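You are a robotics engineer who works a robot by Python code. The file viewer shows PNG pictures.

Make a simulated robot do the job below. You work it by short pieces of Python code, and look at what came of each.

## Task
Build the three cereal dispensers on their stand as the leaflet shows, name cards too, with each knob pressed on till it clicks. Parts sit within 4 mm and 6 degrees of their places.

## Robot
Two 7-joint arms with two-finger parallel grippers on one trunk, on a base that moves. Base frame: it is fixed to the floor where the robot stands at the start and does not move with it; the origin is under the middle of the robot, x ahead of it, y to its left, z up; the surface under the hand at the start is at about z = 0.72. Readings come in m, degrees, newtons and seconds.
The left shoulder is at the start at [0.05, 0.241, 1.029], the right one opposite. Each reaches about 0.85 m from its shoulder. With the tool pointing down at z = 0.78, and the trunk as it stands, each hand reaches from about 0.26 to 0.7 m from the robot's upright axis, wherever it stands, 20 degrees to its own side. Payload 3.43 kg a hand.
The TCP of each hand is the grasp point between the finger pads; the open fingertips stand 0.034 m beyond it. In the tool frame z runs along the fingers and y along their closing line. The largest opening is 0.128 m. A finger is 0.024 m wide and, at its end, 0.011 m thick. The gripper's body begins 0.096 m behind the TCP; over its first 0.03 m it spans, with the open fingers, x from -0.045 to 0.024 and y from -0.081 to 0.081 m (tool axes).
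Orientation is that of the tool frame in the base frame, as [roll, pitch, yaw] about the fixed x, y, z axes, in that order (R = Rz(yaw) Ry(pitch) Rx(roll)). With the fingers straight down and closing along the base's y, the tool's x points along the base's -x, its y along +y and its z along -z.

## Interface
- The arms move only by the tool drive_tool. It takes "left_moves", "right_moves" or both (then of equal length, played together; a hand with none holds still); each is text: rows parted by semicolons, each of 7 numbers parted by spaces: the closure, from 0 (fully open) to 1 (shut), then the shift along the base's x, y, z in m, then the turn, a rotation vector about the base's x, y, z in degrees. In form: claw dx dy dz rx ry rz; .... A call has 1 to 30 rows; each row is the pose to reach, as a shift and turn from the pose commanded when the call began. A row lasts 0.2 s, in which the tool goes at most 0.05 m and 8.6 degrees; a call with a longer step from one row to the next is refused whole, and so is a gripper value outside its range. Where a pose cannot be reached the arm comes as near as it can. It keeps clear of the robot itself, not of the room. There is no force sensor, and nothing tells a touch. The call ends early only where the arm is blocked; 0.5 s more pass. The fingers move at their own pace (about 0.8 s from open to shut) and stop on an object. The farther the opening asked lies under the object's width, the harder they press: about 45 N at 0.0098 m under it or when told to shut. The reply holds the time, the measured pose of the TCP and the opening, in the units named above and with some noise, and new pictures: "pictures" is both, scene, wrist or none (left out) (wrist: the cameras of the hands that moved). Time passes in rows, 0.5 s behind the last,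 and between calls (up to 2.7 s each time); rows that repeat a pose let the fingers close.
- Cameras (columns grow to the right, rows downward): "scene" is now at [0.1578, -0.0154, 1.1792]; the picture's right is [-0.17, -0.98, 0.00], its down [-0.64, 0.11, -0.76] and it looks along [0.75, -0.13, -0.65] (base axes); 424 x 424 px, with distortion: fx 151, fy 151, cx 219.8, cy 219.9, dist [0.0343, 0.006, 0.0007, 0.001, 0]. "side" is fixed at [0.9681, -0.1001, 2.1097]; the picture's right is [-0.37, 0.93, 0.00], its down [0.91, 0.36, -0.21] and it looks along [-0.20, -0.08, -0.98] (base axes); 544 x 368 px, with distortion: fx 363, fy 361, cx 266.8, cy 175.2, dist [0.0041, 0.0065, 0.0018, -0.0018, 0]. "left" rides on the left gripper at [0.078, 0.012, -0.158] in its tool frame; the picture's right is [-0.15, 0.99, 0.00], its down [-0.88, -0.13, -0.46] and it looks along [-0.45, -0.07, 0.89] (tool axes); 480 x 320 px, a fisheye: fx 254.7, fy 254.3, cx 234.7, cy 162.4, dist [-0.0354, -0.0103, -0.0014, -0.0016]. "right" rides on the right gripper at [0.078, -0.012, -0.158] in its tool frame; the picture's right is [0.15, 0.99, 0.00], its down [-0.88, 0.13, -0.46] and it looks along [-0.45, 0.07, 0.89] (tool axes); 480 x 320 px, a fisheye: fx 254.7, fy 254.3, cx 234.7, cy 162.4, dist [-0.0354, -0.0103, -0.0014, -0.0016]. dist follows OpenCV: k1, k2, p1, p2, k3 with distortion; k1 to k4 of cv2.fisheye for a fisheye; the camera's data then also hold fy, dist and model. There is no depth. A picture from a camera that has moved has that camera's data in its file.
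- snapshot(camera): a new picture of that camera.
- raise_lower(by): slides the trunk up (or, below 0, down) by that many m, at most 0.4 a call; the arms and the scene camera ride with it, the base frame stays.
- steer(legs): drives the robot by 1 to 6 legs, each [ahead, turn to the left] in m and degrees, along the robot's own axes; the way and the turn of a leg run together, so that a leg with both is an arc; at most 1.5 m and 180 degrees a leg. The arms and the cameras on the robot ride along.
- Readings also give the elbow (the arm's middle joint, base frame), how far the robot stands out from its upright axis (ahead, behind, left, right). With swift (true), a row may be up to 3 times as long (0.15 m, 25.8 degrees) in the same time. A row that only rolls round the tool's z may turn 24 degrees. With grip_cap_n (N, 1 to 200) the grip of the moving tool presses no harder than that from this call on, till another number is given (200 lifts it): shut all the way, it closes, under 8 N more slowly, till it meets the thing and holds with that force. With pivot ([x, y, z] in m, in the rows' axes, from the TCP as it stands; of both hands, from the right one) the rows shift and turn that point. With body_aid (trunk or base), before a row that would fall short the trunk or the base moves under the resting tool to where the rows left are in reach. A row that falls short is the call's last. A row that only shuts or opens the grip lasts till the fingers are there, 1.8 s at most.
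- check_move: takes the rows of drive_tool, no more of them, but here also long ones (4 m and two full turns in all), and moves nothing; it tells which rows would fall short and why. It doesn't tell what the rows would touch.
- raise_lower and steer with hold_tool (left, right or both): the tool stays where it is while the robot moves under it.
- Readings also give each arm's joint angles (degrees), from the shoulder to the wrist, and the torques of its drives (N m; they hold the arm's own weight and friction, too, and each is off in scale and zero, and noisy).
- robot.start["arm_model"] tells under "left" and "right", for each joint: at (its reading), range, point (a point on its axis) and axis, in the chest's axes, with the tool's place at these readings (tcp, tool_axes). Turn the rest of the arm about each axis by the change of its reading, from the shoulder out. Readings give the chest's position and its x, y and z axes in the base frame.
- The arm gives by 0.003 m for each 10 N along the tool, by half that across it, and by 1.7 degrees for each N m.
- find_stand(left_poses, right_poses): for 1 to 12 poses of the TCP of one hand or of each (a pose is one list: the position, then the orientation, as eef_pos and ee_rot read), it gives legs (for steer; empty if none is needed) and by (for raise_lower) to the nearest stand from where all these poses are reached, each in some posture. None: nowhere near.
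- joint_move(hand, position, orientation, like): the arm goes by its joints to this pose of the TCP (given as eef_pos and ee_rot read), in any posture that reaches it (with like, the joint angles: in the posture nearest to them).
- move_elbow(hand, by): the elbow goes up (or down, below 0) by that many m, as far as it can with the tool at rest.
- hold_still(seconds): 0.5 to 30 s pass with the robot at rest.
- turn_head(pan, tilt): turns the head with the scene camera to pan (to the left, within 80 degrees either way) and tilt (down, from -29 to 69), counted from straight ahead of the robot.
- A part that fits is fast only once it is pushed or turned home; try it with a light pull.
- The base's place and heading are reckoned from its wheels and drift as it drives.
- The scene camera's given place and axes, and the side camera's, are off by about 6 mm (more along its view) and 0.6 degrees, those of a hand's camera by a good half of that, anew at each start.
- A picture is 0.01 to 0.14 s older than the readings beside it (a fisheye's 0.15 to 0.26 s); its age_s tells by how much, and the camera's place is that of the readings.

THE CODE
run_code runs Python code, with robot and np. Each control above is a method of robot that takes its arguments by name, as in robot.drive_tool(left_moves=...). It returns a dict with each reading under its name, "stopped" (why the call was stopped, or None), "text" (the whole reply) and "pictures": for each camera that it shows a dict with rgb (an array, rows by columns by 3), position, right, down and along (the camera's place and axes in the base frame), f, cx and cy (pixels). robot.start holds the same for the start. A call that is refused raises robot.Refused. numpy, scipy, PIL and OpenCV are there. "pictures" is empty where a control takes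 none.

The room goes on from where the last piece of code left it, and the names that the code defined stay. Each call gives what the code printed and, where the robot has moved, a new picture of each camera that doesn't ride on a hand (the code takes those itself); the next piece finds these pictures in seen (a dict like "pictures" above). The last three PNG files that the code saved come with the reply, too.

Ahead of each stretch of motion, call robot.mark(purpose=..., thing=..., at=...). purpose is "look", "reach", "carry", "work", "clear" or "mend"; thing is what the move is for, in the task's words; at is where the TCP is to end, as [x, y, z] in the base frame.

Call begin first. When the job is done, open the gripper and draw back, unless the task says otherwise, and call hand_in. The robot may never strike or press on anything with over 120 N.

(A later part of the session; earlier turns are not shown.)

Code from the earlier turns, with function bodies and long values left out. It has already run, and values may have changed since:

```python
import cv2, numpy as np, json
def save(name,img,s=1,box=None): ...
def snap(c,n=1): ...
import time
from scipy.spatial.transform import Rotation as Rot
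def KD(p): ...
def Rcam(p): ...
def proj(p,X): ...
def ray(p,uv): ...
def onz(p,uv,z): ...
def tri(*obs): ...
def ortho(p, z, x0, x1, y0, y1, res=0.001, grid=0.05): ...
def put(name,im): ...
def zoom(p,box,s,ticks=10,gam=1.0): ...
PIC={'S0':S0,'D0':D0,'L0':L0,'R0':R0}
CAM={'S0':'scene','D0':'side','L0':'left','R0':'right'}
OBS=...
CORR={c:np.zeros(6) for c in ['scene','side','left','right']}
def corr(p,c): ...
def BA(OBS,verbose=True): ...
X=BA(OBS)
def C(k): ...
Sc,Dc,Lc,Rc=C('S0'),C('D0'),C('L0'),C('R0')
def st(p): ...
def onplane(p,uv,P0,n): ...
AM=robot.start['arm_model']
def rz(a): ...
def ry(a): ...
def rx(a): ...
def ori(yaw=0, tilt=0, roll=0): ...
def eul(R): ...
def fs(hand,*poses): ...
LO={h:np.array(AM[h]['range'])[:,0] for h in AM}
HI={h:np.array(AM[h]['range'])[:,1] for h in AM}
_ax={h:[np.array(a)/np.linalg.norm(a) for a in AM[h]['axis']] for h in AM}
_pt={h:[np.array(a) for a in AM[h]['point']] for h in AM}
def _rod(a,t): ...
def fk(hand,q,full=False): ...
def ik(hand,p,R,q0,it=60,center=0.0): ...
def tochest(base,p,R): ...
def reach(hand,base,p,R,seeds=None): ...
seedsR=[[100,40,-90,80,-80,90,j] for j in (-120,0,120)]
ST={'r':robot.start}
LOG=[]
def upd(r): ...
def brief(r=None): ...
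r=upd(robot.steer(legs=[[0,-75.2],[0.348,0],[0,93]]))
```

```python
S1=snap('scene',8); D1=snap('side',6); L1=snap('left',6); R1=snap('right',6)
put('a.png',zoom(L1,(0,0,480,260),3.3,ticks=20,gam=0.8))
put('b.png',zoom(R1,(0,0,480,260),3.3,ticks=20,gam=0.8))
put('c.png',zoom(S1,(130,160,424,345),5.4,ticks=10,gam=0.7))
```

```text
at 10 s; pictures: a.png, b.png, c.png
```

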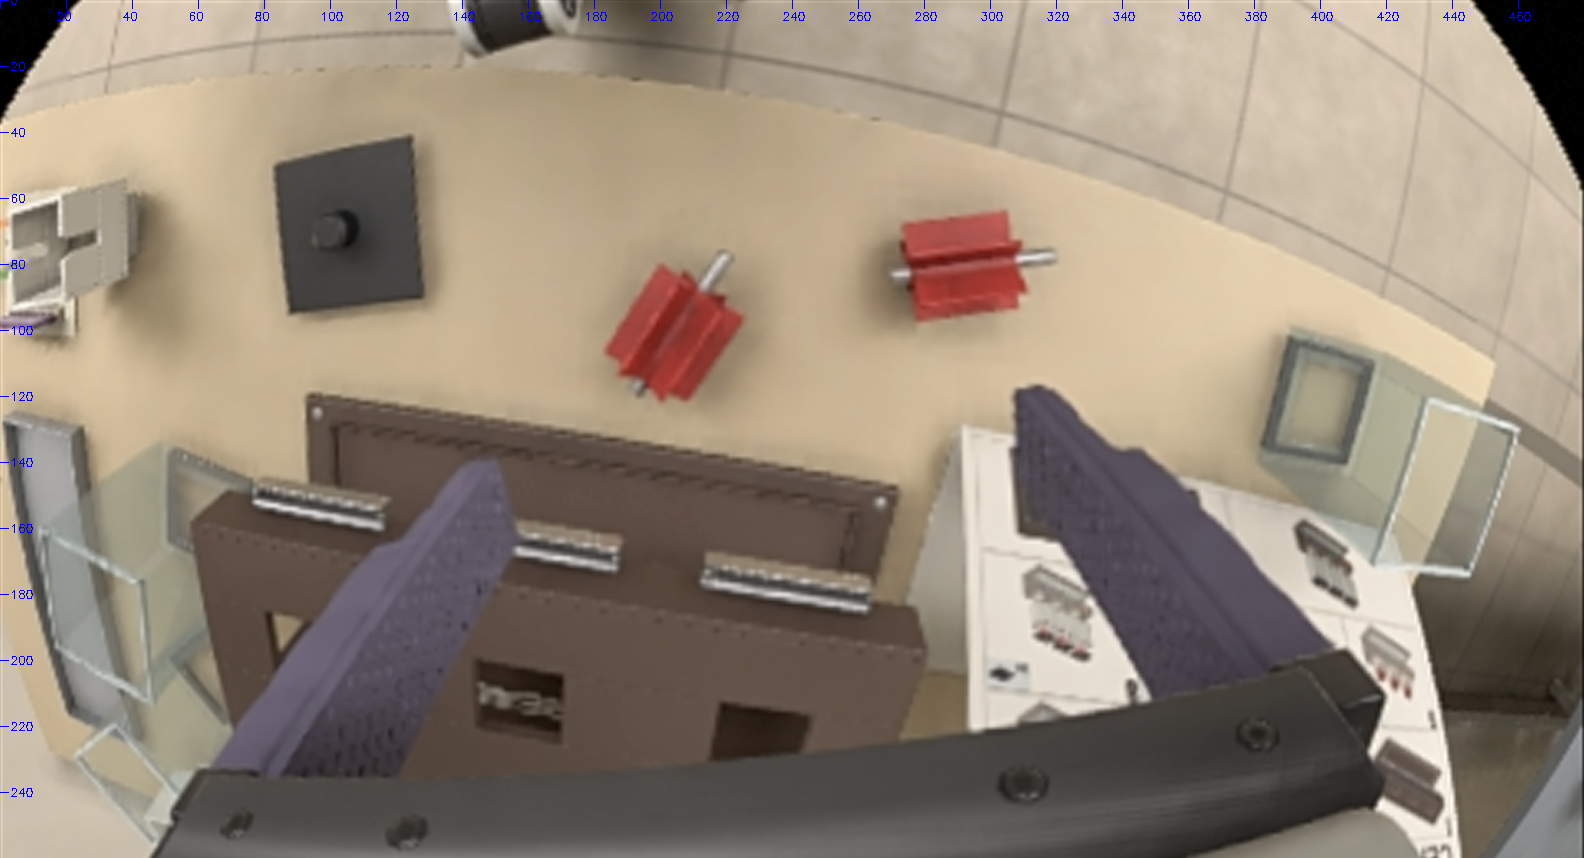

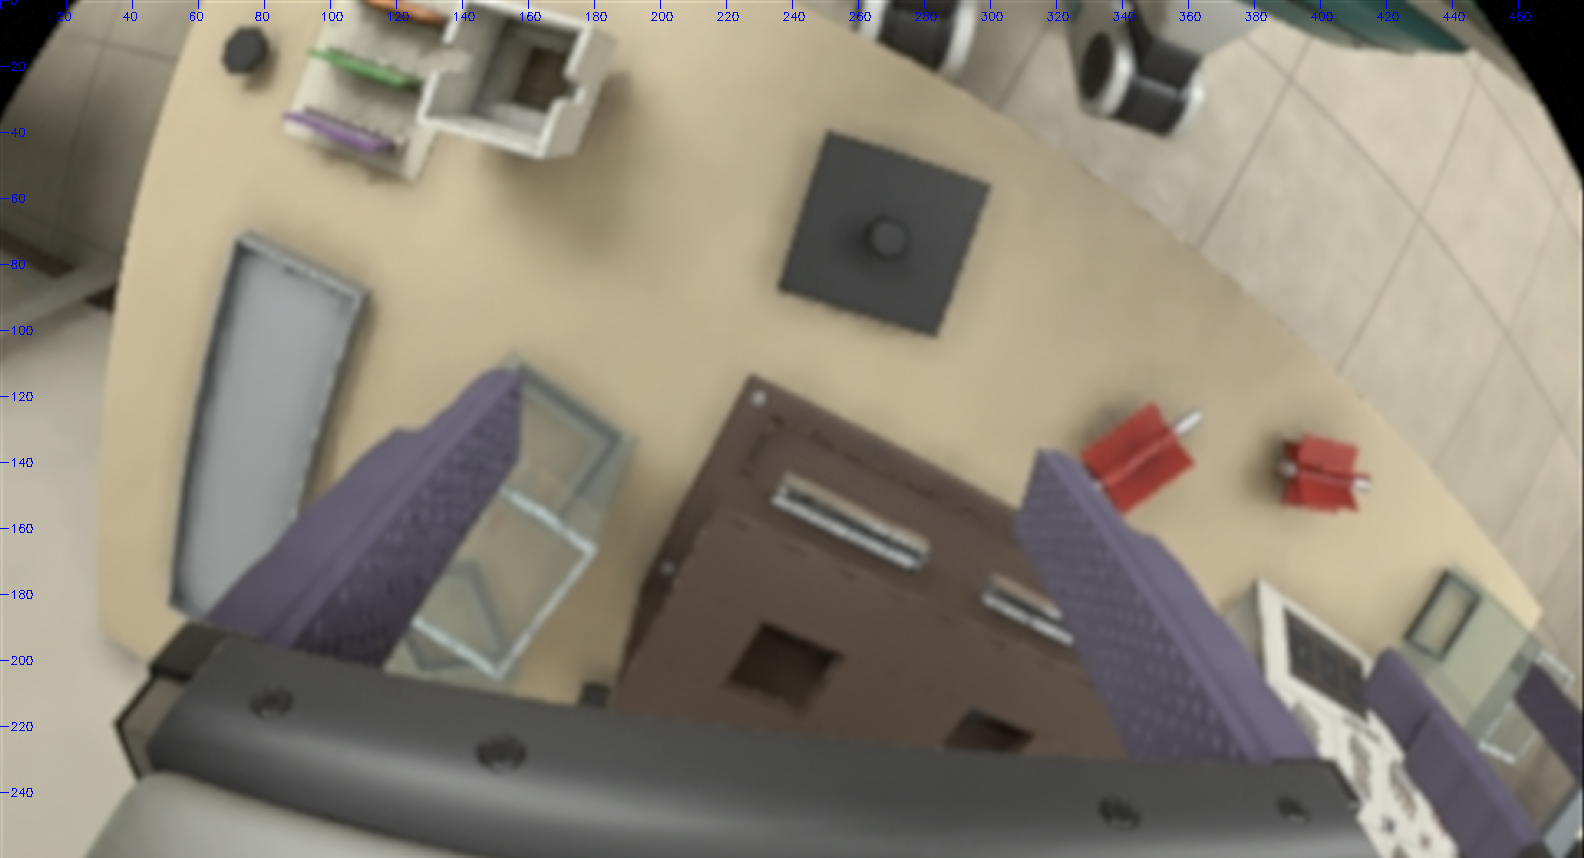

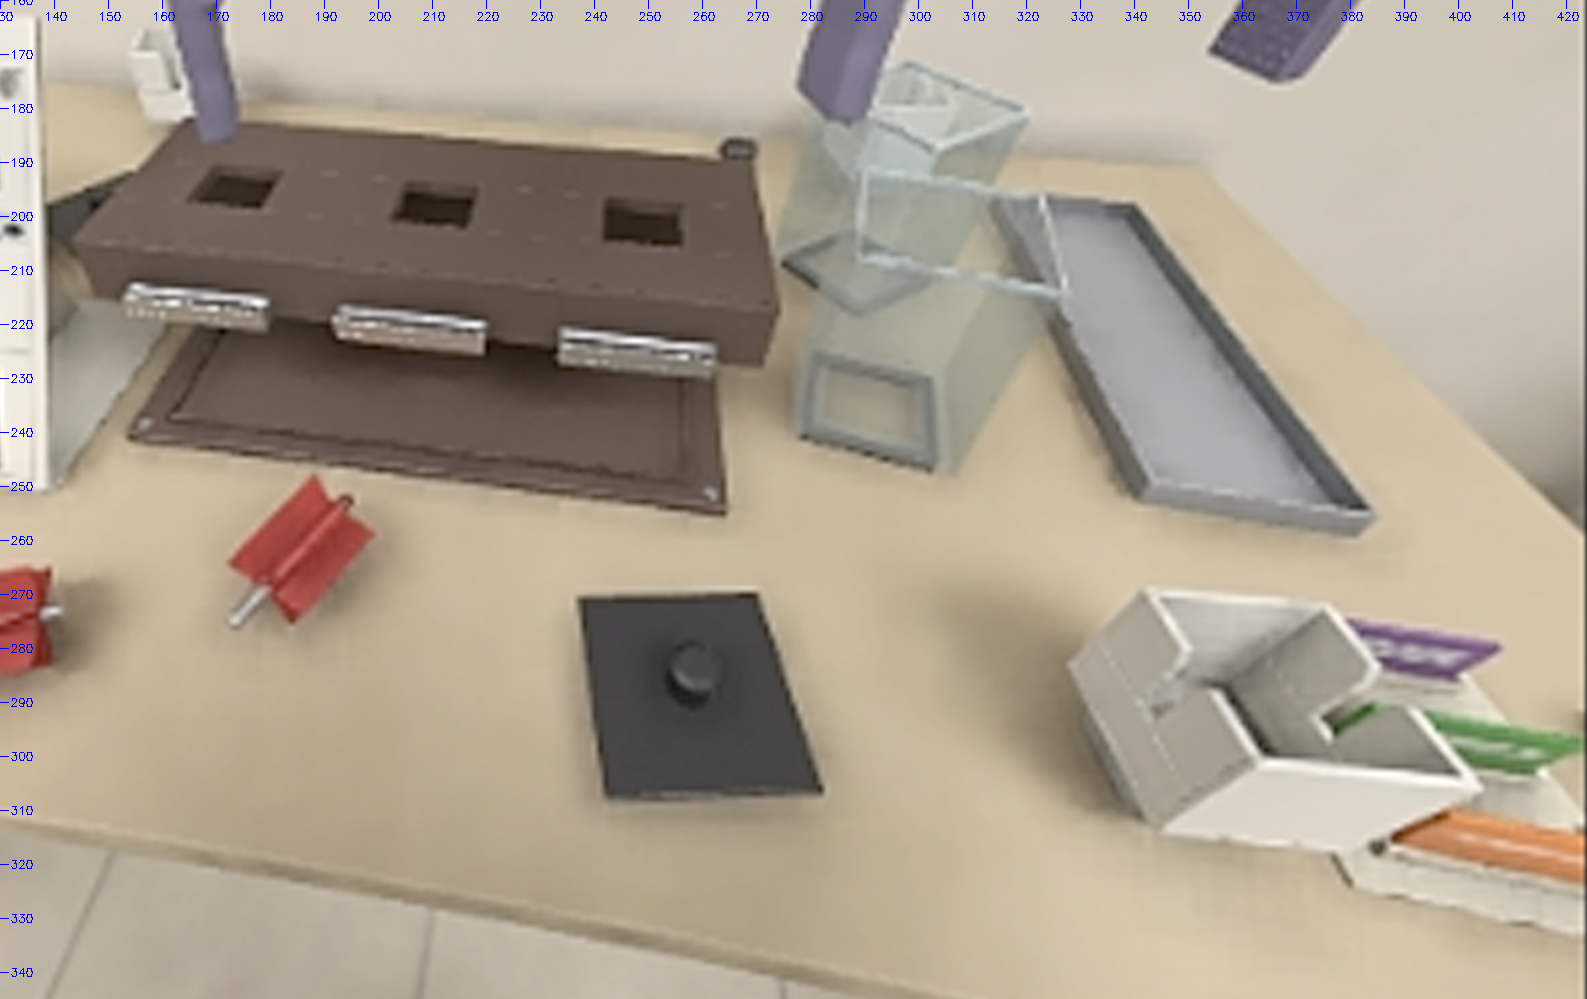

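```python
lib=r'''
from scipy.ndimage import map_coordinates, gaussian_filter
G={}; PRI={}
def par(n,v,s=None):
    G[n]=np.atleast_1d(np.array(v,float)).copy()
    PRI[n]=(G[n].copy(),np.ones(len(G[n]))*(np.array(s) if s is not None else 1e3))
VIEW={}
def addview(k,p,cam,ep):
    VIEW[k]=dict(p=p,cam=cam,ep=ep,r=dict(ST['r']),img=p['rgb'].astype(np.float32),masks=[])
    VIEW[k]['r'].pop('pictures',None)
    par('v_'+k,np.zeros(6),[1e-6]*6 if cam=='side' else [.0004]*3+[.0015]*3)
    if 'e%d'%ep not in G: par('e%d'%ep,np.zeros(3),[.03,.03,.05])
def o2w(ep,g=None):
    e=(g or G)['e%d'%ep]; R=_rod(np.array([0,0,1.]),e[2]); c=np.array([0.6,-0.25,0])
    return R,c-R@c+np.array([e[0],e[1],0])
def cam(k,g=None):
    g=g or G; v=VIEW[k]; q=corr(v['p'],g['c_'+v['cam']]+g['v_'+k])
    if v['cam']!='side':
        R,t=o2w(v['ep'],g); q['position']=R@q['position']+t
        for a in('right','down','along'): q[a]=R@q[a]
    return q
def toolpose(r,hand,ep,g=None):
    R,t=o2w(ep,g); return R@np.array(r[hand+'_eef_pos'])+t, R@Rot.from_euler('xyz',r[hand+'_ee_rot'],degrees=True).as_matrix()
def box(x0,x1,y0,y1,z0,z1): return (np.array([x0+x1,y0+y1,z0+z1])/2.,np.abs(np.array([x1-x0,y1-y0,z1-z0]))/2.)
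def rect(x0,x1,y0,y1,z):
    c=[(x0,y0,z),(x1,y0,z),(x1,y1,z),(x0,y1,z)]; return [(c[i],c[(i+1)%4]) for i in range(4)]
def verts(x0,x1,y0,y1,z0,z1): return [((x,y,z0),(x,y,z1)) for x in(x0,x1) for y in(y0,y1)]
def place(segs,boxes,R,t):
    return np.array(segs,float).reshape(-1,2,3)@R.T+t,[(R@c+t,R,h) for c,h in boxes]
def grip_boxes(w,hand='left',camera=True):
    a=w/2; b=[]
    for s in(1,-1):
        b+=[box(-.012,.012,s*a,s*(a+.011),-.005,.034),box(-.014,.014,s*a,s*(a+.017),-.096,-.005)]
    b+=[box(-.024,.024,-.072,.072,-.17,-.096),box(-.05,0,-.022,.022,-.135,-.096),box(-.04,.04,-.04,.04,-.27,-.15)]
    if camera: b.append(box(0.02,.098,-.03,.03,-.19,-.143))
    return b
def hit(o,Xs,boxes,shrink=0.0004):
    d=Xs-o; L=np.linalg.norm(d,axis=1); occ=np.zeros(len(Xs),bool)
    for c,R,h in boxes:
        ol=R.T@(o-c); dl=d@R; dl=np.where(np.abs(dl)<1e-12,1e-12,dl); hh=np.maximum(h-shrink,1e-5)
        t1=(-hh-ol)/dl; t2=(hh-ol)/dl
        tn=np.minimum(t1,t2).max(1); tf=np.maximum(t1,t2).min(1)
        occ|=(tn<tf)&(tn<1-0.0005/L)&(tn>0)
    return occ
def robot_boxes(k,pad=0.002):
    v=VIEW[k]; out=[]
    for h in('left','right'):
        p,R=toolpose(v['r'],h,v['ep']); bs=grip_boxes(v['r'][h+'_grip_width'],h,camera=(v['cam']!=h))
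        out+=[(R@c+p,R,hh+(pad if v['cam']==h else 2*pad)) for c,hh in bs]
        if v['cam']!=h:
            Rw,tw=o2w(v['ep']); el=Rw@np.array(v['r'][h+'_elbow'])+tw; wr=p-R[:,2]*0.236
            sh=Rw@(np.array(v['r']['chest position'])+np.array(v['r']['chest axes']).T@np.array([0.05,0.241 if h=='left' else -0.241,0]))+tw
            for a,b in((el,wr),(sh,el)):
                z=(b-a)/np.linalg.norm(b-a); x=np.cross(z,[0.1,0.2,1]); x/=np.linalg.norm(x)
                out.append(((a+b)/2,np.stack([x,np.cross(z,x),z],1),np.array([.055,.055,np.linalg.norm(b-a)/2+.05])))
    return out
MOD={}
def samples(k,m,occl=(),step=3.0):
    q=cam(k); segs,bx=MOD[m](G,k); bx=list(bx)+robot_boxes(k)
    for o in occl:
        if o!=m: bx+=list(MOD[o](G,k)[1])
    I=[];T=[]
    for i,s in enumerate(segs):
        uv=proj(q,s); L=np.linalg.norm(uv[1]-uv[0])
        if not np.isfinite(L) or L>1500 or L<1: continue
        n=int(max(1,(L-3)//step)); 
        ts=(1.5+(np.arange(n)+.5)*(L-3)/n)/L if L>5 else np.array([.5])
        I+=[i]*len(ts); T+=list(ts)
    I=np.array(I,int);T=np.array(T)
    if not len(I): return I,T,np.zeros((0,2)),np.zeros((0,2))
    Xs=segs[I,0]+(segs[I,1]-segs[I,0])*T[:,None]; uv=proj(q,Xs); H,W=q['rgb'].shape[:2]
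    ok=(~hit(q['position'],Xs,bx))&(uv[:,0]>3)&(uv[:,0]<W-4)&(uv[:,1]>3)&(uv[:,1]<H-4)&((Xs-q['position'])@q['along']>0.02)
    if q['model']=='fisheye': ok&=np.hypot(uv[:,0]-q['cx'],uv[:,1]-q['cy'])<245
    for x0,y0,x1,y1 in VIEW[k]['masks']: ok&=~((uv[:,0]>x0)&(uv[:,0]<x1)&(uv[:,1]>y0)&(uv[:,1]<y1))
    d=proj(q,Xs+(segs[I,1]-segs[I,0])*1e-3)-uv; d/=np.linalg.norm(d,axis=1)[:,None]+1e-12
    return I[ok],T[ok],uv[ok],d[ok]
def measure(k,m,occl=(),rad=2.0,thr=5.0):
    I,T,uv,d=samples(k,m,occl)
    if not len(I): return None
    n=np.stack([-d[:,1],d[:,0]],1); s=np.arange(-rad-1,rad+1.01,0.25); img=VIEW[k]['img']
    pr=0
    for a in(-1,0,1):
        P_=uv[:,None,:]+n[:,None,:]*s[None,:,None]+d[:,None,:]*a
        pr=pr+cv2.remap(img,P_[...,0].astype(np.float32),P_[...,1].astype(np.float32),cv2.INTER_CUBIC)/3
    g=np.linalg.norm(pr[:,4:]-pr[:,:-4],axis=2)/np.sqrt(3); ss=s[2:-2]
    pk=np.zeros_like(g); pk[:,1:-1]=np.where((g[:,1:-1]>=g[:,2:])&(g[:,1:-1]>=g[:,:-2]),g[:,1:-1],0)
    sc=np.sqrt(pk)*np.exp(-0.5*(ss/rad)**2*2); j=sc.argmax(1); ar=np.arange(len(j)); j=np.clip(j,1,len(ss)-2)
    a,b,c=g[ar,j-1],g[ar,j],g[ar,j+1]; off=ss[j]+0.25*np.clip(0.5*(a-c)/(a-2*b+c-1e-9),-1,1)
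    ok=pk[ar,j]>thr
    if ok.sum()==0: return None
    return dict(k=k,m=m,I=I[ok],T=T[ok],uv=(uv+n*off[:,None])[ok],n=n[ok],w=np.clip(b[ok]/20,0.3,1))
PTS=[]
def eres(e,g,q=None):
    segs=MOD[e['m']](g,e['k'])[0]; Xs=segs[e['I'],0]+(segs[e['I'],1]-segs[e['I'],0])*e['T'][:,None]
    return ((proj(q or cam(e['k'],g),Xs)-e['uv'])*e['n']).sum(1)
class Spy(dict):
    def __init__(s,d): super().__init__(d); s.used=set()
    def __getitem__(s,k): s.used.add(k); return super().__getitem__(k)
def solve(free,E=(),pts=(),it=6,sig=0.7,cov=False):
    blocks=[(lambda g,e=e:eres(e,g)*e['w']/sig,True) for e in E]
    blocks+=[(lambda g,k=k,f=f,uv=uv:(proj(cam(k,g),f(g))[0]-uv)/0.4,True) for k,f,uv in pts]
    blocks+=[(lambda g,n=n:(g[n]-PRI[n][0])/PRI[n][1],False) for n in free]
    off={};N=0
    for n in free: off[n]=N; N+=len(G[n])
    for _ in range(it):
        H=np.zeros((N,N)); b=np.zeros(N)
        for f,rob in blocks:
            sp=Spy(G); r=f(sp); us=[n for n in free if n in sp.used]
            if not us: continue
            J=[];idx=[]
            for n in us:
                for i in range(len(G[n])):
                    if PRI[n][1][i]<2e-6 and rob: continue
                    g=dict(G); x=G[n].copy(); x[i]+=1e-5; g[n]=x; J.append((f(g)-r)/1e-5); idx.append(off[n]+i)
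            if not J: continue
            J=np.array(J).T; w=1/(1+(r/1.0)**2) if rob and _>0 else (1/np.sqrt(1+r**2) if rob else np.ones(len(r)))
            H[np.ix_(idx,idx)]+=J.T@(J*w[:,None]); b[idx]+=J.T@(r*w)
        dx=-np.linalg.solve(H,b)
        for n in free: G[n]=G[n]+dx[off[n]:off[n]+len(G[n])]
        if np.abs(dx).max()<2e-5: break
    sd=np.sqrt(np.diag(np.linalg.inv(H)))
    return {n:sd[off[n]:off[n]+len(G[n])] for n in free}
def fit(free,pairs,occl=(),rads=(3,2,1.5),pts=(),show=True,thr=5.0):
    for rad in rads:
        E=[e for e in (measure(k,m,occl,rad,thr) for k,m in pairs) if e]
        sd=solve(free,E,pts)
    if show:
        for n in free:
            if not n.startswith('v_'): print(n,G[n].round(4),'sd',sd[n].round(4))
        print(' '.join('%s/%s:%d,%.2f'%(e['k'],e['m'],len(e['I']),np.median(np.abs(eres(e,G)))) for e in E))
    return E
def over(k,ms,box_=None,s=None,gam=0.8,occl=None,pad=12,size=1000,ticks=10):
    P_=[samples(k,m,ms if occl is None else occl,1.5)[2] for m in ms]; P_=np.concatenate(P_) if P_ else np.zeros((0,2))
    if box_ is None: box_=(int(P_[:,0].min()-pad),int(P_[:,1].min()-pad),int(P_[:,0].max()+pad),int(P_[:,1].max()+pad))
    s=s or min(12,size/max(box_[2]-box_[0],box_[3]-box_[1]))
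    im=zoom(VIEW[k]['p'],box_,s,ticks,gam)
    for u,v in P_: cv2.circle(im,(int(round((u-box_[0])*s)),int(round((v-box_[1])*s))),1,(0,255,0) ,-1)
    return im
def hcat(*ims):
    H=max(i.shape[0] for i in ims); return np.hstack([np.pad(i,((0,H-i.shape[0]),(0,4),(0,0))) for i in ims])
def vcat(*ims):
    W=max(i.shape[1] for i in ims); return np.vstack([np.pad(i,((0,4),(0,W-i.shape[1]),(0,0))) for i in ims])
'''
open('lib1.py','w').write(lib); exec(lib)
for c in CORR:
    s=1 if c in('scene','side') else 0.55
    par('c_'+c,np.zeros(6),s*np.array([.004,.004,.007,.007,.007,.007])); G['c_'+c]=CORR[c].copy()
r1=ST['r']; ST['r']=robot.start
for k,c in CAM.items(): addview(k,PIC[k],c,0)
par('e0',np.zeros(3),1e-6)
ST['r']=r1
for k,p,c in[('S1',S1,'scene'),('D1',D1,'side'),('L1',L1,'left'),('R1',R1,'right')]: addview(k,p,c,1)
OBS['scrL'].update(L1=(266.6,152.0),S1=(156.7,238.4)); OBS['scrR'].update(L1=(96.2,125.2),R1=(229.8,120.5),S1=(261.7,251.2))
OBS['scrRB']=dict(R1=(202.3,172.0),L0=None); del OBS['scrRB']
OBS['lA1'].update(L1=(128.3,89.8),R1=(284,102),S1=(237,270.5)); OBS['lA2'].update(L1=(87.8,95),R1=(235.6,87.6),S1=(270.3,269.6))
OBS['lA3'].update(L1=(83.2,50),R1=(250.8,39.4),S1=(282.5,306.2)); OBS['lA4'].update(L1=(124.8,41),R1=(300,56),S1=(242.3,307.2))
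OBS['w1L'].update(L1=(319.8,77.8)); OBS['w1S'].update(L1=(270.5,83.2)); OBS['w2L'].update(L1=(220,77),S1=(173,275.5))
OBS['stFL'].update(L1=(281,197.3),S1=(143.3,204.3)); OBS['stFR'].update(L1=(57.8,159.8),S1=(274.3,216.3))
OBS['gL1'].update(L1=(432.5,120.3)); OBS['gL2'].update(L1=(460.3,129.7)); OBS['gL3'].update(L1=(446,174.7)); OBS['gL4'].update(L1=(416.3,171.8))
OBS['trNL'].update(S1=(342.5,249.8),R1=(109.5,90.3)); OBS['trNR'].update(S1=(384.8,255),R1=(71.3,72.3)); OBS['trFR'].update(S1=(340.5,197.6),R1=(51,183))
OBS['hA1'].update(S1=(363,301.7)); OBS['hA2'].update(S1=(404.5,306)); OBS['hA3'].update(S1=(375.8,271.7),R1=(126.8,36)); OBS['hA4'].update(S1=(342,269),R1=(166.3,46.8))
OBS['gM1'].update(S1=(289.5,190.7),R1=(151,205.5)); OBS['gM2'].update(S1=(323.8,196.2)); OBS['gM3'].update(S1=(328,215.2)); OBS['gM4'].update(S1=(288.7,208),R1=(181,166.3))
OBS['kn1'].update(R1=(74,15.5))
for n in OBS: par('p_'+n,X[n])
PT0=[(k,(lambda g,n=n:g['p_'+n]),np.array(uv)) for n in OBS for k,uv in OBS[n].items()]
fr=['c_'+c for c in CORR]+['e1']+['v_'+k for k in VIEW]+['p_'+n for n in OBS]
sd=solve(fr,pts=PT0,it=12)
for n in fr[:5]: print(n,G[n],sd[n])
for n in OBS: print(n,G['p_'+n],max(np.linalg.norm(proj(cam(k),G['p_'+n])[0]-uv) for k,uv in OBS[n].items()).round(1),end='; ')
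```

```text
c_scene [ 0.0074  0.0009  0.0087  0.0129 -0.0062  0.0024] [0.0018 0.0022 0.0024 0.003  0.0027 0.0025]
c_side [-0.0022 -0.0032  0.0005 -0.0018  0.001  -0.0018] [0.0031 0.0033 0.0054 0.0027 0.0023 0.0026]
c_left [ 0.0025 -0.0013 -0.0001 -0.0009 -0.0013  0.0006] [0.0017 0.0017 0.0024 0.0028 0.0024 0.0024]
c_right [ 0.0004  0.0018 -0.0012  0.0036  0.0012  0.0004] [0.0017 0.0017 0.0024 0.0028 0.0024 0.0024]
e1 [-0.0012  0.0029  0.0013] [0.0011 0.0016 0.0015]
scrL [ 0.6034 -0.0388  0.7321] 0.6; scrR [ 0.5865 -0.4327  0.7329] 0.2; stFR [ 0.6003 -0.4434  0.8824] 1.2; stFL [ 0.6177 -0.0277  0.881 ] 2.3; stBL [ 0.7799 -0.0378  0.8828] 0.9; lA1 [ 0.499  -0.3473  0.735 ] 0.9; lA2 [ 0.5152 -0.452   0.7356] 0.6; lA3 [ 0.411  -0.4675  0.7352] 0.5; lA4 [ 0.3956 -0.3628  0.7349] 0.6; gL1 [0.4223 0.226  0.8899] 0.6; gL2 [0.4171 0.3311 0.8916] 0.2; gL3 [0.5226 0.3352 0.8924] 1.1; gL4 [0.5286 0.2322 0.8905] 0.4; tabNL [0.3862 0.4959 0.7214] 0.3; tabNR [ 0.3238 -0.9431  0.7255] 0.1; trNL [ 0.622  -0.7094  0.7401] 1.1; trNR [ 0.613  -0.8255  0.7451] 0.3; trFR [ 0.9641 -0.8547  0.7433] 0.4; hA1 [ 0.4085 -0.6036  0.8261] 0.9; hA2 [ 0.4122 -0.6791  0.8263] 0.5; hA3 [ 0.4842 -0.6723  0.8288] 0.9; hA4 [ 0.4801 -0.5966  0.8302] 1.1; w1L [0.4213 0.033  0.7498] 0.4; w1S [ 0.4516 -0.0626  0.7519] 0.3; w2L [ 0.4543 -0.1579  0.7505] 0.7; lfTL [0.7135 0.4136 0.9862] 0.1; lfTR [ 0.6923 -0.0037  0.9852] 0.3; lfBR [0.5435 0.0041 0.7282] 0.4; gM1 [ 0.7459 -0.5178  0.891 ] 0.4; gM2 [ 0.721  -0.6187  0.8909] 0.9; gM3 [ 0.6182 -0.5947  0.8896] 0.5; gM4 [ 0.6452 -0.4924  0.8867] 0.6; gF1 [ 0.8401 -0.6582  0.8915] 0.0; gF2 [ 0.7782 -0.5752  0.8895] 0.2; kn1 [ 0.481  -0.8668  0.7479] 1.1;
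at 10 s; pictures: none, as the robot has not moved
```

```python
lib=r'''
def Rz_(a): return _rod(np.array([0,0,1.]),a)
def stframe(g=None):
    s=(g or G)['st']; return Rz_(s[2]),np.array([s[0],s[1],0])
def SW(u,v,z):
    R,t=stframe(); return R@np.array([u,v,z],float)+t
def toS(p):
    R,t=stframe(); return (np.array(p)-t)@R
def stand_boxes(g):
    zt,W,D,zf,ub,zb=g['std']; zT=g['zT'][0]
    return [box(0,D,-W,W,zt-0.012,zt),box(0,0.008,-W,W,zf,zt),box(ub,D,-W,W,zT,zb),box(D-0.015,D,-W,W,zT,zt)]+[box(-0.016,0,c-.046,c+.046,zf-0.003,zf+0.017) for c in(-.135,0,.135)]
def m_stand(g,k=None):
    zt,W,D,zf,ub,zb=g['std']; uh,ah,pt=g['hole']; zT=g['zT'][0]
    s=[((D,-W,zt),(D,W,zt)),((0,-W,zt),(D,-W,zt)),((0,W,zt),(D,W,zt)),((ub,-W,zT),(ub,W,zT)),((0,-W,zf),(0,-W,zt)),((0,W,zf),(0,W,zt))]
    if k:
        c=toS(VIEW[k]['p']['position'])
        for sg in(1,-1):
            z=zT if c[1]*sg>W else zb
            s.append(((ub,sg*W,z),(D-0.02,sg*W,z)))
        if c[0]>0.1: s[0]=s[3]=((0,-W,zt),(0,-W+1e-4,zt)); s+=[((0,-W,zt),(0,-.19,zt)),((0,-.085,zt),(0,-.05,zt)),((0,.05,zt),(0,.085,zt)),((0,.19,zt),(0,W,zt))]
    for c in(-pt,0,pt): s+=rect(uh-ah,uh+ah,c-ah,c+ah,zt)
    return place(s,stand_boxes(g),*stframe(g))
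MOD['stand']=m_stand
HELD={}
def pose_of(n,g,k):
    h=VIEW[k].get('held',{}).get(n) if k else HELD.get(n)
    if h:
        hand,pn,R0,t0=h; d=g[pn]
        if k:
            v=VIEW[k]; p,R=toolpose(v['r'],hand,v['ep'],g)
            if v['cam']==hand:
                q=cam(k,g); Rm=Rot.from_rotvec(g['c_'+hand][3:]).as_matrix(); Rc0,pc0=CAMT[hand]
                Rct=Rm@Rc0; pct=pc0+Rc0.T@g['c_'+hand][:3]
                R=Rcam(q).T@Rct; p=q['position']-R@pct
        else: p,R=cur(hand)
        return R@Rot.from_rotvec(d[3:]).as_matrix()@R0, p+R@(t0+d[:3])
    pn=VIEW[k].get('at',{}).get(n,n) if k else AT.get(n,n)
    d=g[pn]; R=Rz_(d[3])
    if len(d)>4: R=R@Rot.from_rotvec([d[4],d[5],0]).as_matrix()
    return R,d[:3]+np.array([0,0,g['zT'][0]])
AT={}
def campos_local(k,R,t): return R.T@(VIEW[k]['p']['position']-t) if k else np.array([0,0,1.])
def openbox(a,b,z0,z1,t,c,inner=True,lower=True):
    s=rect(-a,a,-b,b,z1)
    if inner: s+=rect(-a+t,a-t,-b+t,b-t,z1)
    if lower: s+=rect(-a,a,-b,b,z0)+verts(-a,a,-b,b,z0,z1)
    return s,[box(-a,-a+t,-b,b,z0,z1),box(a-t,a,-b,b,z0,z1),box(-a,a,-b,-b+t,z0,z1),box(-a,a,b-t,b,z0,z1)]
def silbox(x0,x1,y0,y1,z0,z1,c):
    # silhouette edges of a box seen from c; always 12 segments, the others of no length
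    lo=np.array([x0,y0,z0]);hi=np.array([x1,y1,z1]);s=[]
    vis=lambda ax,sd:(c[ax]>hi[ax]) if sd else (c[ax]<lo[ax])
    for ax in range(3):
        a,b=(ax+1)%3,(ax+2)%3
        for sa in(0,1):
            for sb in(0,1):
                p=lo.copy(); p[a]=hi[a] if sa else lo[a]; p[b]=hi[b] if sb else lo[b]; q=p.copy()
                if vis(a,sa)!=vis(b,sb): q[ax]=hi[ax]
                s.append((p,q))
    return s
def m_tray(g,k=None):
    a,b,h=g['trd']; R,t=pose_of('tray',g,k); c=campos_local(k,R,t); w=0.003
    s=silbox(-a,a,-b,b,0,h,c)
    return place(s,openbox(a,b,0,h,w,c)[1]+[box(-a,a,-b,b,0,0.003)],R,t)
MOD['tray']=m_tray
def mk_housing(n):
    def f(g,k=None):
        a,b,z0,z1,sp=g['hod']; R,t=pose_of(n,g,k); c=campos_local(k,R,t); w=0.004; sl=0.013
        s=[]
        for p,q in silbox(-a,a,-b,b,z0,z1,c):
            if p[2]==z1 and q[2]==z1 and p[0]==q[0]:
                e=0 if (p==q).all() else 1
                s+=[(p,p+e*np.array([0,b-sl,0])),(q,q-e*np.array([0,b-sl,0]))]
            else: s.append((p,q))
        return place(s,openbox(a,b,z0,z1,w,c)[1]+[box(-a,a,-b,b,z0,z0+0.004),box(-sp,sp,-sp,sp,0,z0)],R,t)
    MOD[n]=f
def mk_lid(n):
    def f(g,k=None):
        a,z0,z1,kr,kz=g['lid']; R,t=pose_of(n,g,k); c=campos_local(k,R,t)
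        return place(silbox(-a,a,-a,a,z0,z1,c),[box(-a,a,-a,a,z0,z1),box(-kr,kr,-kr,kr,z1,kz)],R,t)
    MOD[n]=f
def mk_hopper(n):
    def f(g,k=None):
        a,z0,z1=g['gld']; R,t=pose_of(n,g,k); c=campos_local(k,R,t)
        return place(silbox(-a,a,-a,a,z0,z1,c),[],R,t)
    MOD[n]=f
'''
open('lib2.py','w').write(lib); exec(lib)
CAMT={}
for h,ks in(('left',['L0','L1']),('right',['R0','R1'])):
    for k in ks:
        v=VIEW[k]; R=Rot.from_euler('xyz',v['r'][h+'_ee_rot'],degrees=True).as_matrix(); p=np.array(v['r'][h+'_eef_pos'])
        print(h,R.T@(v['p']['position']-p),(Rcam(v['p'])@R).ravel())
        CAMT[h]=(Rcam(v['p'])@R,R.T@(v['p']['position']-p))
par('zT',0.722,0.004); par('st',[0.609,-0.2355,np.radians(-2.6)],[.01,.01,.03])
par('std',[0.882,0.21,0.162,0.838,-0.021,0.730],[.004,.003,.004,.002,.004,.002]); par('hole',[0.074,0.0258,0.134],.003)
par('trd',[0.177,0.059,0.02],[.004,.003,.003]); par('tray',[0.793,-0.781,0,np.radians(-4.8)],[.01,.01,1e-6,.05])
par('hod',[0.038,0.037,0.03,0.106,0.025],[.003,.003,.006,.004,.001])
par('hA',[0.446,-0.638,0,np.radians(93)],[.01,.01,1e-6,.1]); par('hB',[1.0087,-0.630,0,np.radians(102)],[.01,.01,1e-6,.1]); par('hC',[1.042,0.093,0,np.radians(13)],[.01,.01,1e-6,.1])
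par('lid',[0.053,0.009,0.013,0.012,0.035],[.002,.002,.003,.001,.002])
par('lA',[0.455,-0.4074,0,np.radians(8.6)],[.01,.01,1e-6,.1]);par('lB',[0.9072,-0.4066,0,np.radians(0)],[.01,.01,1e-6,.1]);par('lC',[0.8565,0.1089,0,np.radians(-37)],[.01,.01,1e-6,.1])
par('gld',[0.053,0.004,0.169],[.002,.005,.003])
par('gL',[0.4727,0.281,0,np.radians(2.9)],[.01,.01,1e-6,.1]);par('gM',[0.6826,-0.556,0,np.radians(-14)],[.01,.01,1e-6,.1]);par('gF',[0.8507,-0.586,0,np.radians(36.7)],[.01,.01,1e-6,.1])
for n in('hA','hB','hC'): mk_housing(n)
for n in('lA','lB','lC'): mk_lid(n)
for n in('gL','gM','gF'): mk_hopper(n)
def m_leaf(g,k=None):
    R,t=stframe(g); Rl=R@ry(30)
    return np.zeros((0,2,3)),[(np.array([0.628,0.209,0.856]),Rl,np.array([.003,.21,.151]))]
MOD['leaf']=m_leaf
ALL=['stand','tray','hA','hB','hC','lA','lB','lC','gL','gM','gF']
put('a.png',over('D1',ALL,(70,55,450,320),4.2,occl=ALL+['leaf']))
put('b.png',over('L1',ALL,(0,30,300,240),5,occl=ALL+['leaf']))
```

```text
left [ 0.0773  0.0127 -0.158 ] [-0.148   0.989   0.0006 -0.8801 -0.1314 -0.4562 -0.4511 -0.068   0.8899]
left [ 0.0779  0.0122 -0.1585] [-0.1464  0.9892  0.0007 -0.8799 -0.1299 -0.457  -0.452  -0.0675  0.8895]
right [ 0.0787 -0.0105 -0.1582] [ 0.1464  0.9892 -0.0008 -0.8808  0.13   -0.4553 -0.4503  0.0673  0.8903]
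right [ 0.0795 -0.0118 -0.1568] [ 0.1476  0.989  -0.0002 -0.8797  0.1312 -0.457  -0.452   0.0676  0.8895]
at 10 s; pictures: a.png, b.png
```

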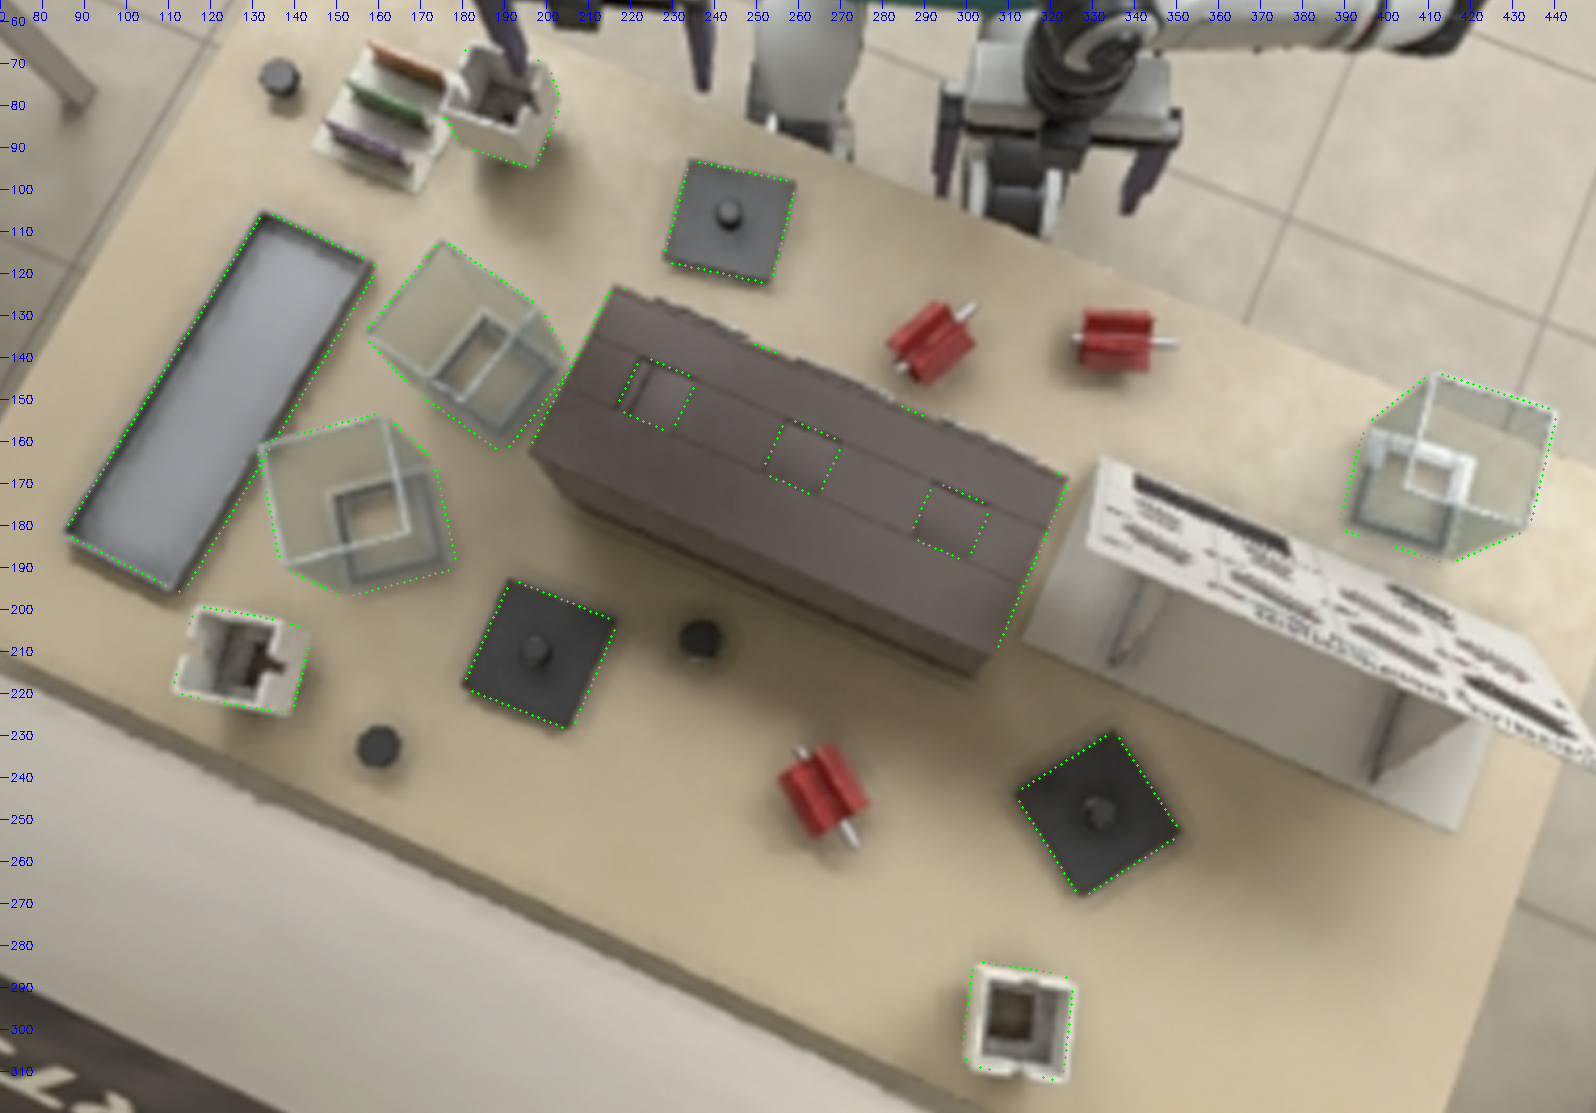

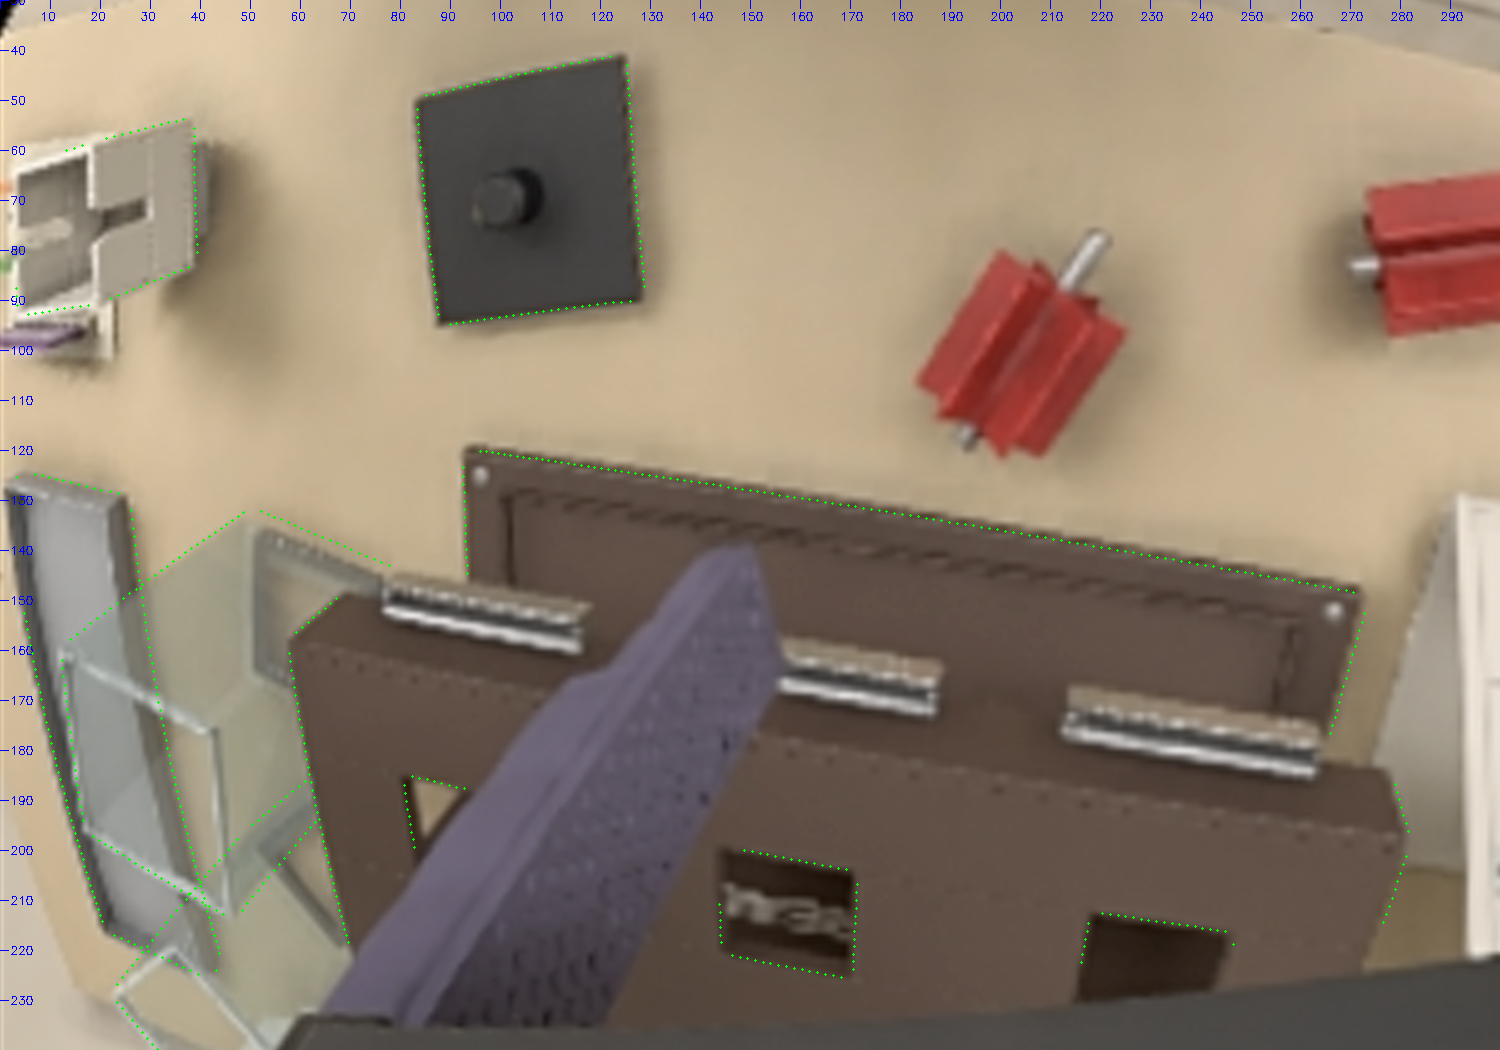

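```python
def m_stand(g,k=None):
    zt,W,D,zf,ub,zb=g['std']; uh,ah,pt=g['hole']; zT=g['zT'][0]
    c=toS0(VIEW[k]['p']['position']) if k else np.array([-1,0,2.])
    s=[((0,-W,zt),(D,-W,zt)),((0,W,zt),(D,W,zt)),((0,-W,zf),(0,-W,zt)),((0,W,zf),(0,W,zt))]
    if c[0]<0.1:
        s+=[((D,-W,zt),(D,W,zt)),((ub,-W,zT),(ub,W,zT))]
        for sg in(1,-1):
            z=zT if c[1]*sg>W else zb
            s.append(((ub,sg*W,z),(D-0.02,sg*W,z)))
        if c[1]>W: s[1]=s[3]=((0,0,0),(0,0,0))
        if c[1]<-W: s[0]=s[2]=((0,0,0),(0,0,0))
    else: s=s[:2]+[((0,-W,zt),(0,-.19,zt)),((0,-.085,zt),(0,-.05,zt)),((0,.05,zt),(0,.085,zt)),((0,.19,zt),(0,W,zt))]
    for v in(-1,0,1):
        v0=v*0.134; vv=v*pt
        if c[0]<0.04: s.append(((uh-ah,vv-ah,zt),(uh-ah,vv+ah,zt)))
        if c[0]>0.11: s.append(((uh+ah,vv-ah,zt),(uh+ah,vv+ah,zt)))
        if c[1]<v0-0.01: s.append(((uh-ah,vv-ah,zt),(uh+ah,vv-ah,zt)))
        if c[1]>v0+0.01: s.append(((uh-ah,vv+ah,zt),(uh+ah,vv+ah,zt)))
    return place(s,stand_boxes(g),*stframe(g))
def toS0(p): return (np.array(p)-[0.609,-0.2355,0])@rz(-2.6)
MOD['stand']=m_stand
DIM=['zT','st','std','hole','trd','hod','lid','gld']
pairs=[(k,m) for k in VIEW for m in ALL if not(m[0]=='g' and k[0]!='D' and m!='gL') and not(k[0]!='D' and m in('hB','hC','lB','lC'))]
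t0=time.time()
E=fit(['c_'+c for c in CORR]+['e1']+['v_'+k for k in VIEW]+DIM+ALL[1:]+['p_'+n for n in OBS],pairs,ALL+['leaf'],rads=(2,1.5),pts=PT0,show=False)
print(time.time()-t0)
for n in ['c_'+c for c in CORR]+['e1']+DIM+ALL[1:]: print(n,G[n])
print(' '.join('%s/%s:%d,%.2f'%(e['k'],e['m'],len(e['I']),np.median(np.abs(eres(e,G)))) for e in E))
put('a.png',vcat(zoom(L1,(205,160,290,205),14,5,0.7),hcat(zoom(R1,(225,135,290,180),11,5,0.7),zoom(S1,(228,212,278,258),11,5,0.6))))
```

```text
22.459466457366943
c_scene [ 0.0083  0.0011  0.0097  0.0121 -0.0053  0.0031]
c_side [-0.0023 -0.0052  0.0008  0.      0.0008 -0.0018]
c_left [ 0.0032 -0.0006  0.0008 -0.0014 -0.0011  0.0007]
c_right [ 0.0008  0.001  -0.0011  0.0058  0.0015  0.0016]
e1 [-0.0017  0.0029  0.0009]
zT [0.7223]
st [ 0.6087 -0.2358 -0.0424]
std [ 0.8819  0.2089  0.163   0.838  -0.0237  0.7302]
hole [0.0752 0.0255 0.1343]
trd [0.1788 0.0584 0.0217]
hod [0.0381 0.0377 0.0305 0.1053 0.025 ]
lid [0.0535 0.0078 0.0123 0.012  0.035 ]
gld [0.0519 0.01   0.1683]
tray [ 0.7947 -0.7817  0.     -0.0829]
hA [ 0.4474 -0.6387  0.      1.6175]
hB [ 1.0088 -0.6305  0.      1.7617]
hC [1.0448 0.094  0.     0.235 ]
lA [ 0.4561 -0.4075  0.      0.1502]
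lB [ 0.9073 -0.4089  0.      0.007 ]
lC [ 0.8561  0.1089  0.     -0.6414]
gL [0.4734 0.2809 0.     0.0575]
gM [ 0.6828 -0.5559  0.     -0.2388]
gF [ 0.8517 -0.588   0.      0.5997]
S0/stand:93,0.11 S0/tray:47,0.07 S0/hA:33,0.16 S0/lA:32,0.11 S0/gL:82,0.27 D0/stand:47,0.11 D0/tray:75,0.10 D0/hA:19,0.12 D0/hB:20,0.20 D0/hC:22,0.38 D0/lA:28,0.37 D0/lB:28,0.15 D0/lC:32,0.19 D0/gL:42,0.38 D0/gM:37,0.22 D0/gF:40,0.43 L0/stand:50,0.12 L0/tray:37,0.15 L0/hA:8,0.08 L0/lA:39,0.10 L0/gL:67,0.23 R0/stand:60,0.14 R0/tray:27,0.12 R0/hA:35,0.19 R0/lA:45,0.24 R0/gL:51,0.43 S1/stand:114,0.13 S1/tray:63,0.08 S1/hA:51,0.10 S1/lA:45,0.09 S1/gL:48,0.44 D1/stand:47,0.12 D1/tray:76,0.11 D1/hA:15,0.11 D1/hB:20,0.20 D1/hC:22,0.41 D1/lA:28,0.24 D1/lB:30,0.17 D1/lC:32,0.20 D1/gL:42,0.26 D1/gM:31,0.17 D1/gF:40,0.63 L1/stand:130,0.13 L1/tray:66,0.13 L1/hA:24,0.23 L1/lA:54,0.12 L1/gL:72,0.19 R1/stand:68,0.10 R1/tray:68,0.14 R1/hA:36,0.17 R1/lA:61,0.10 R1/gL:26,0.48
at 10 s; pictures: a.png
```

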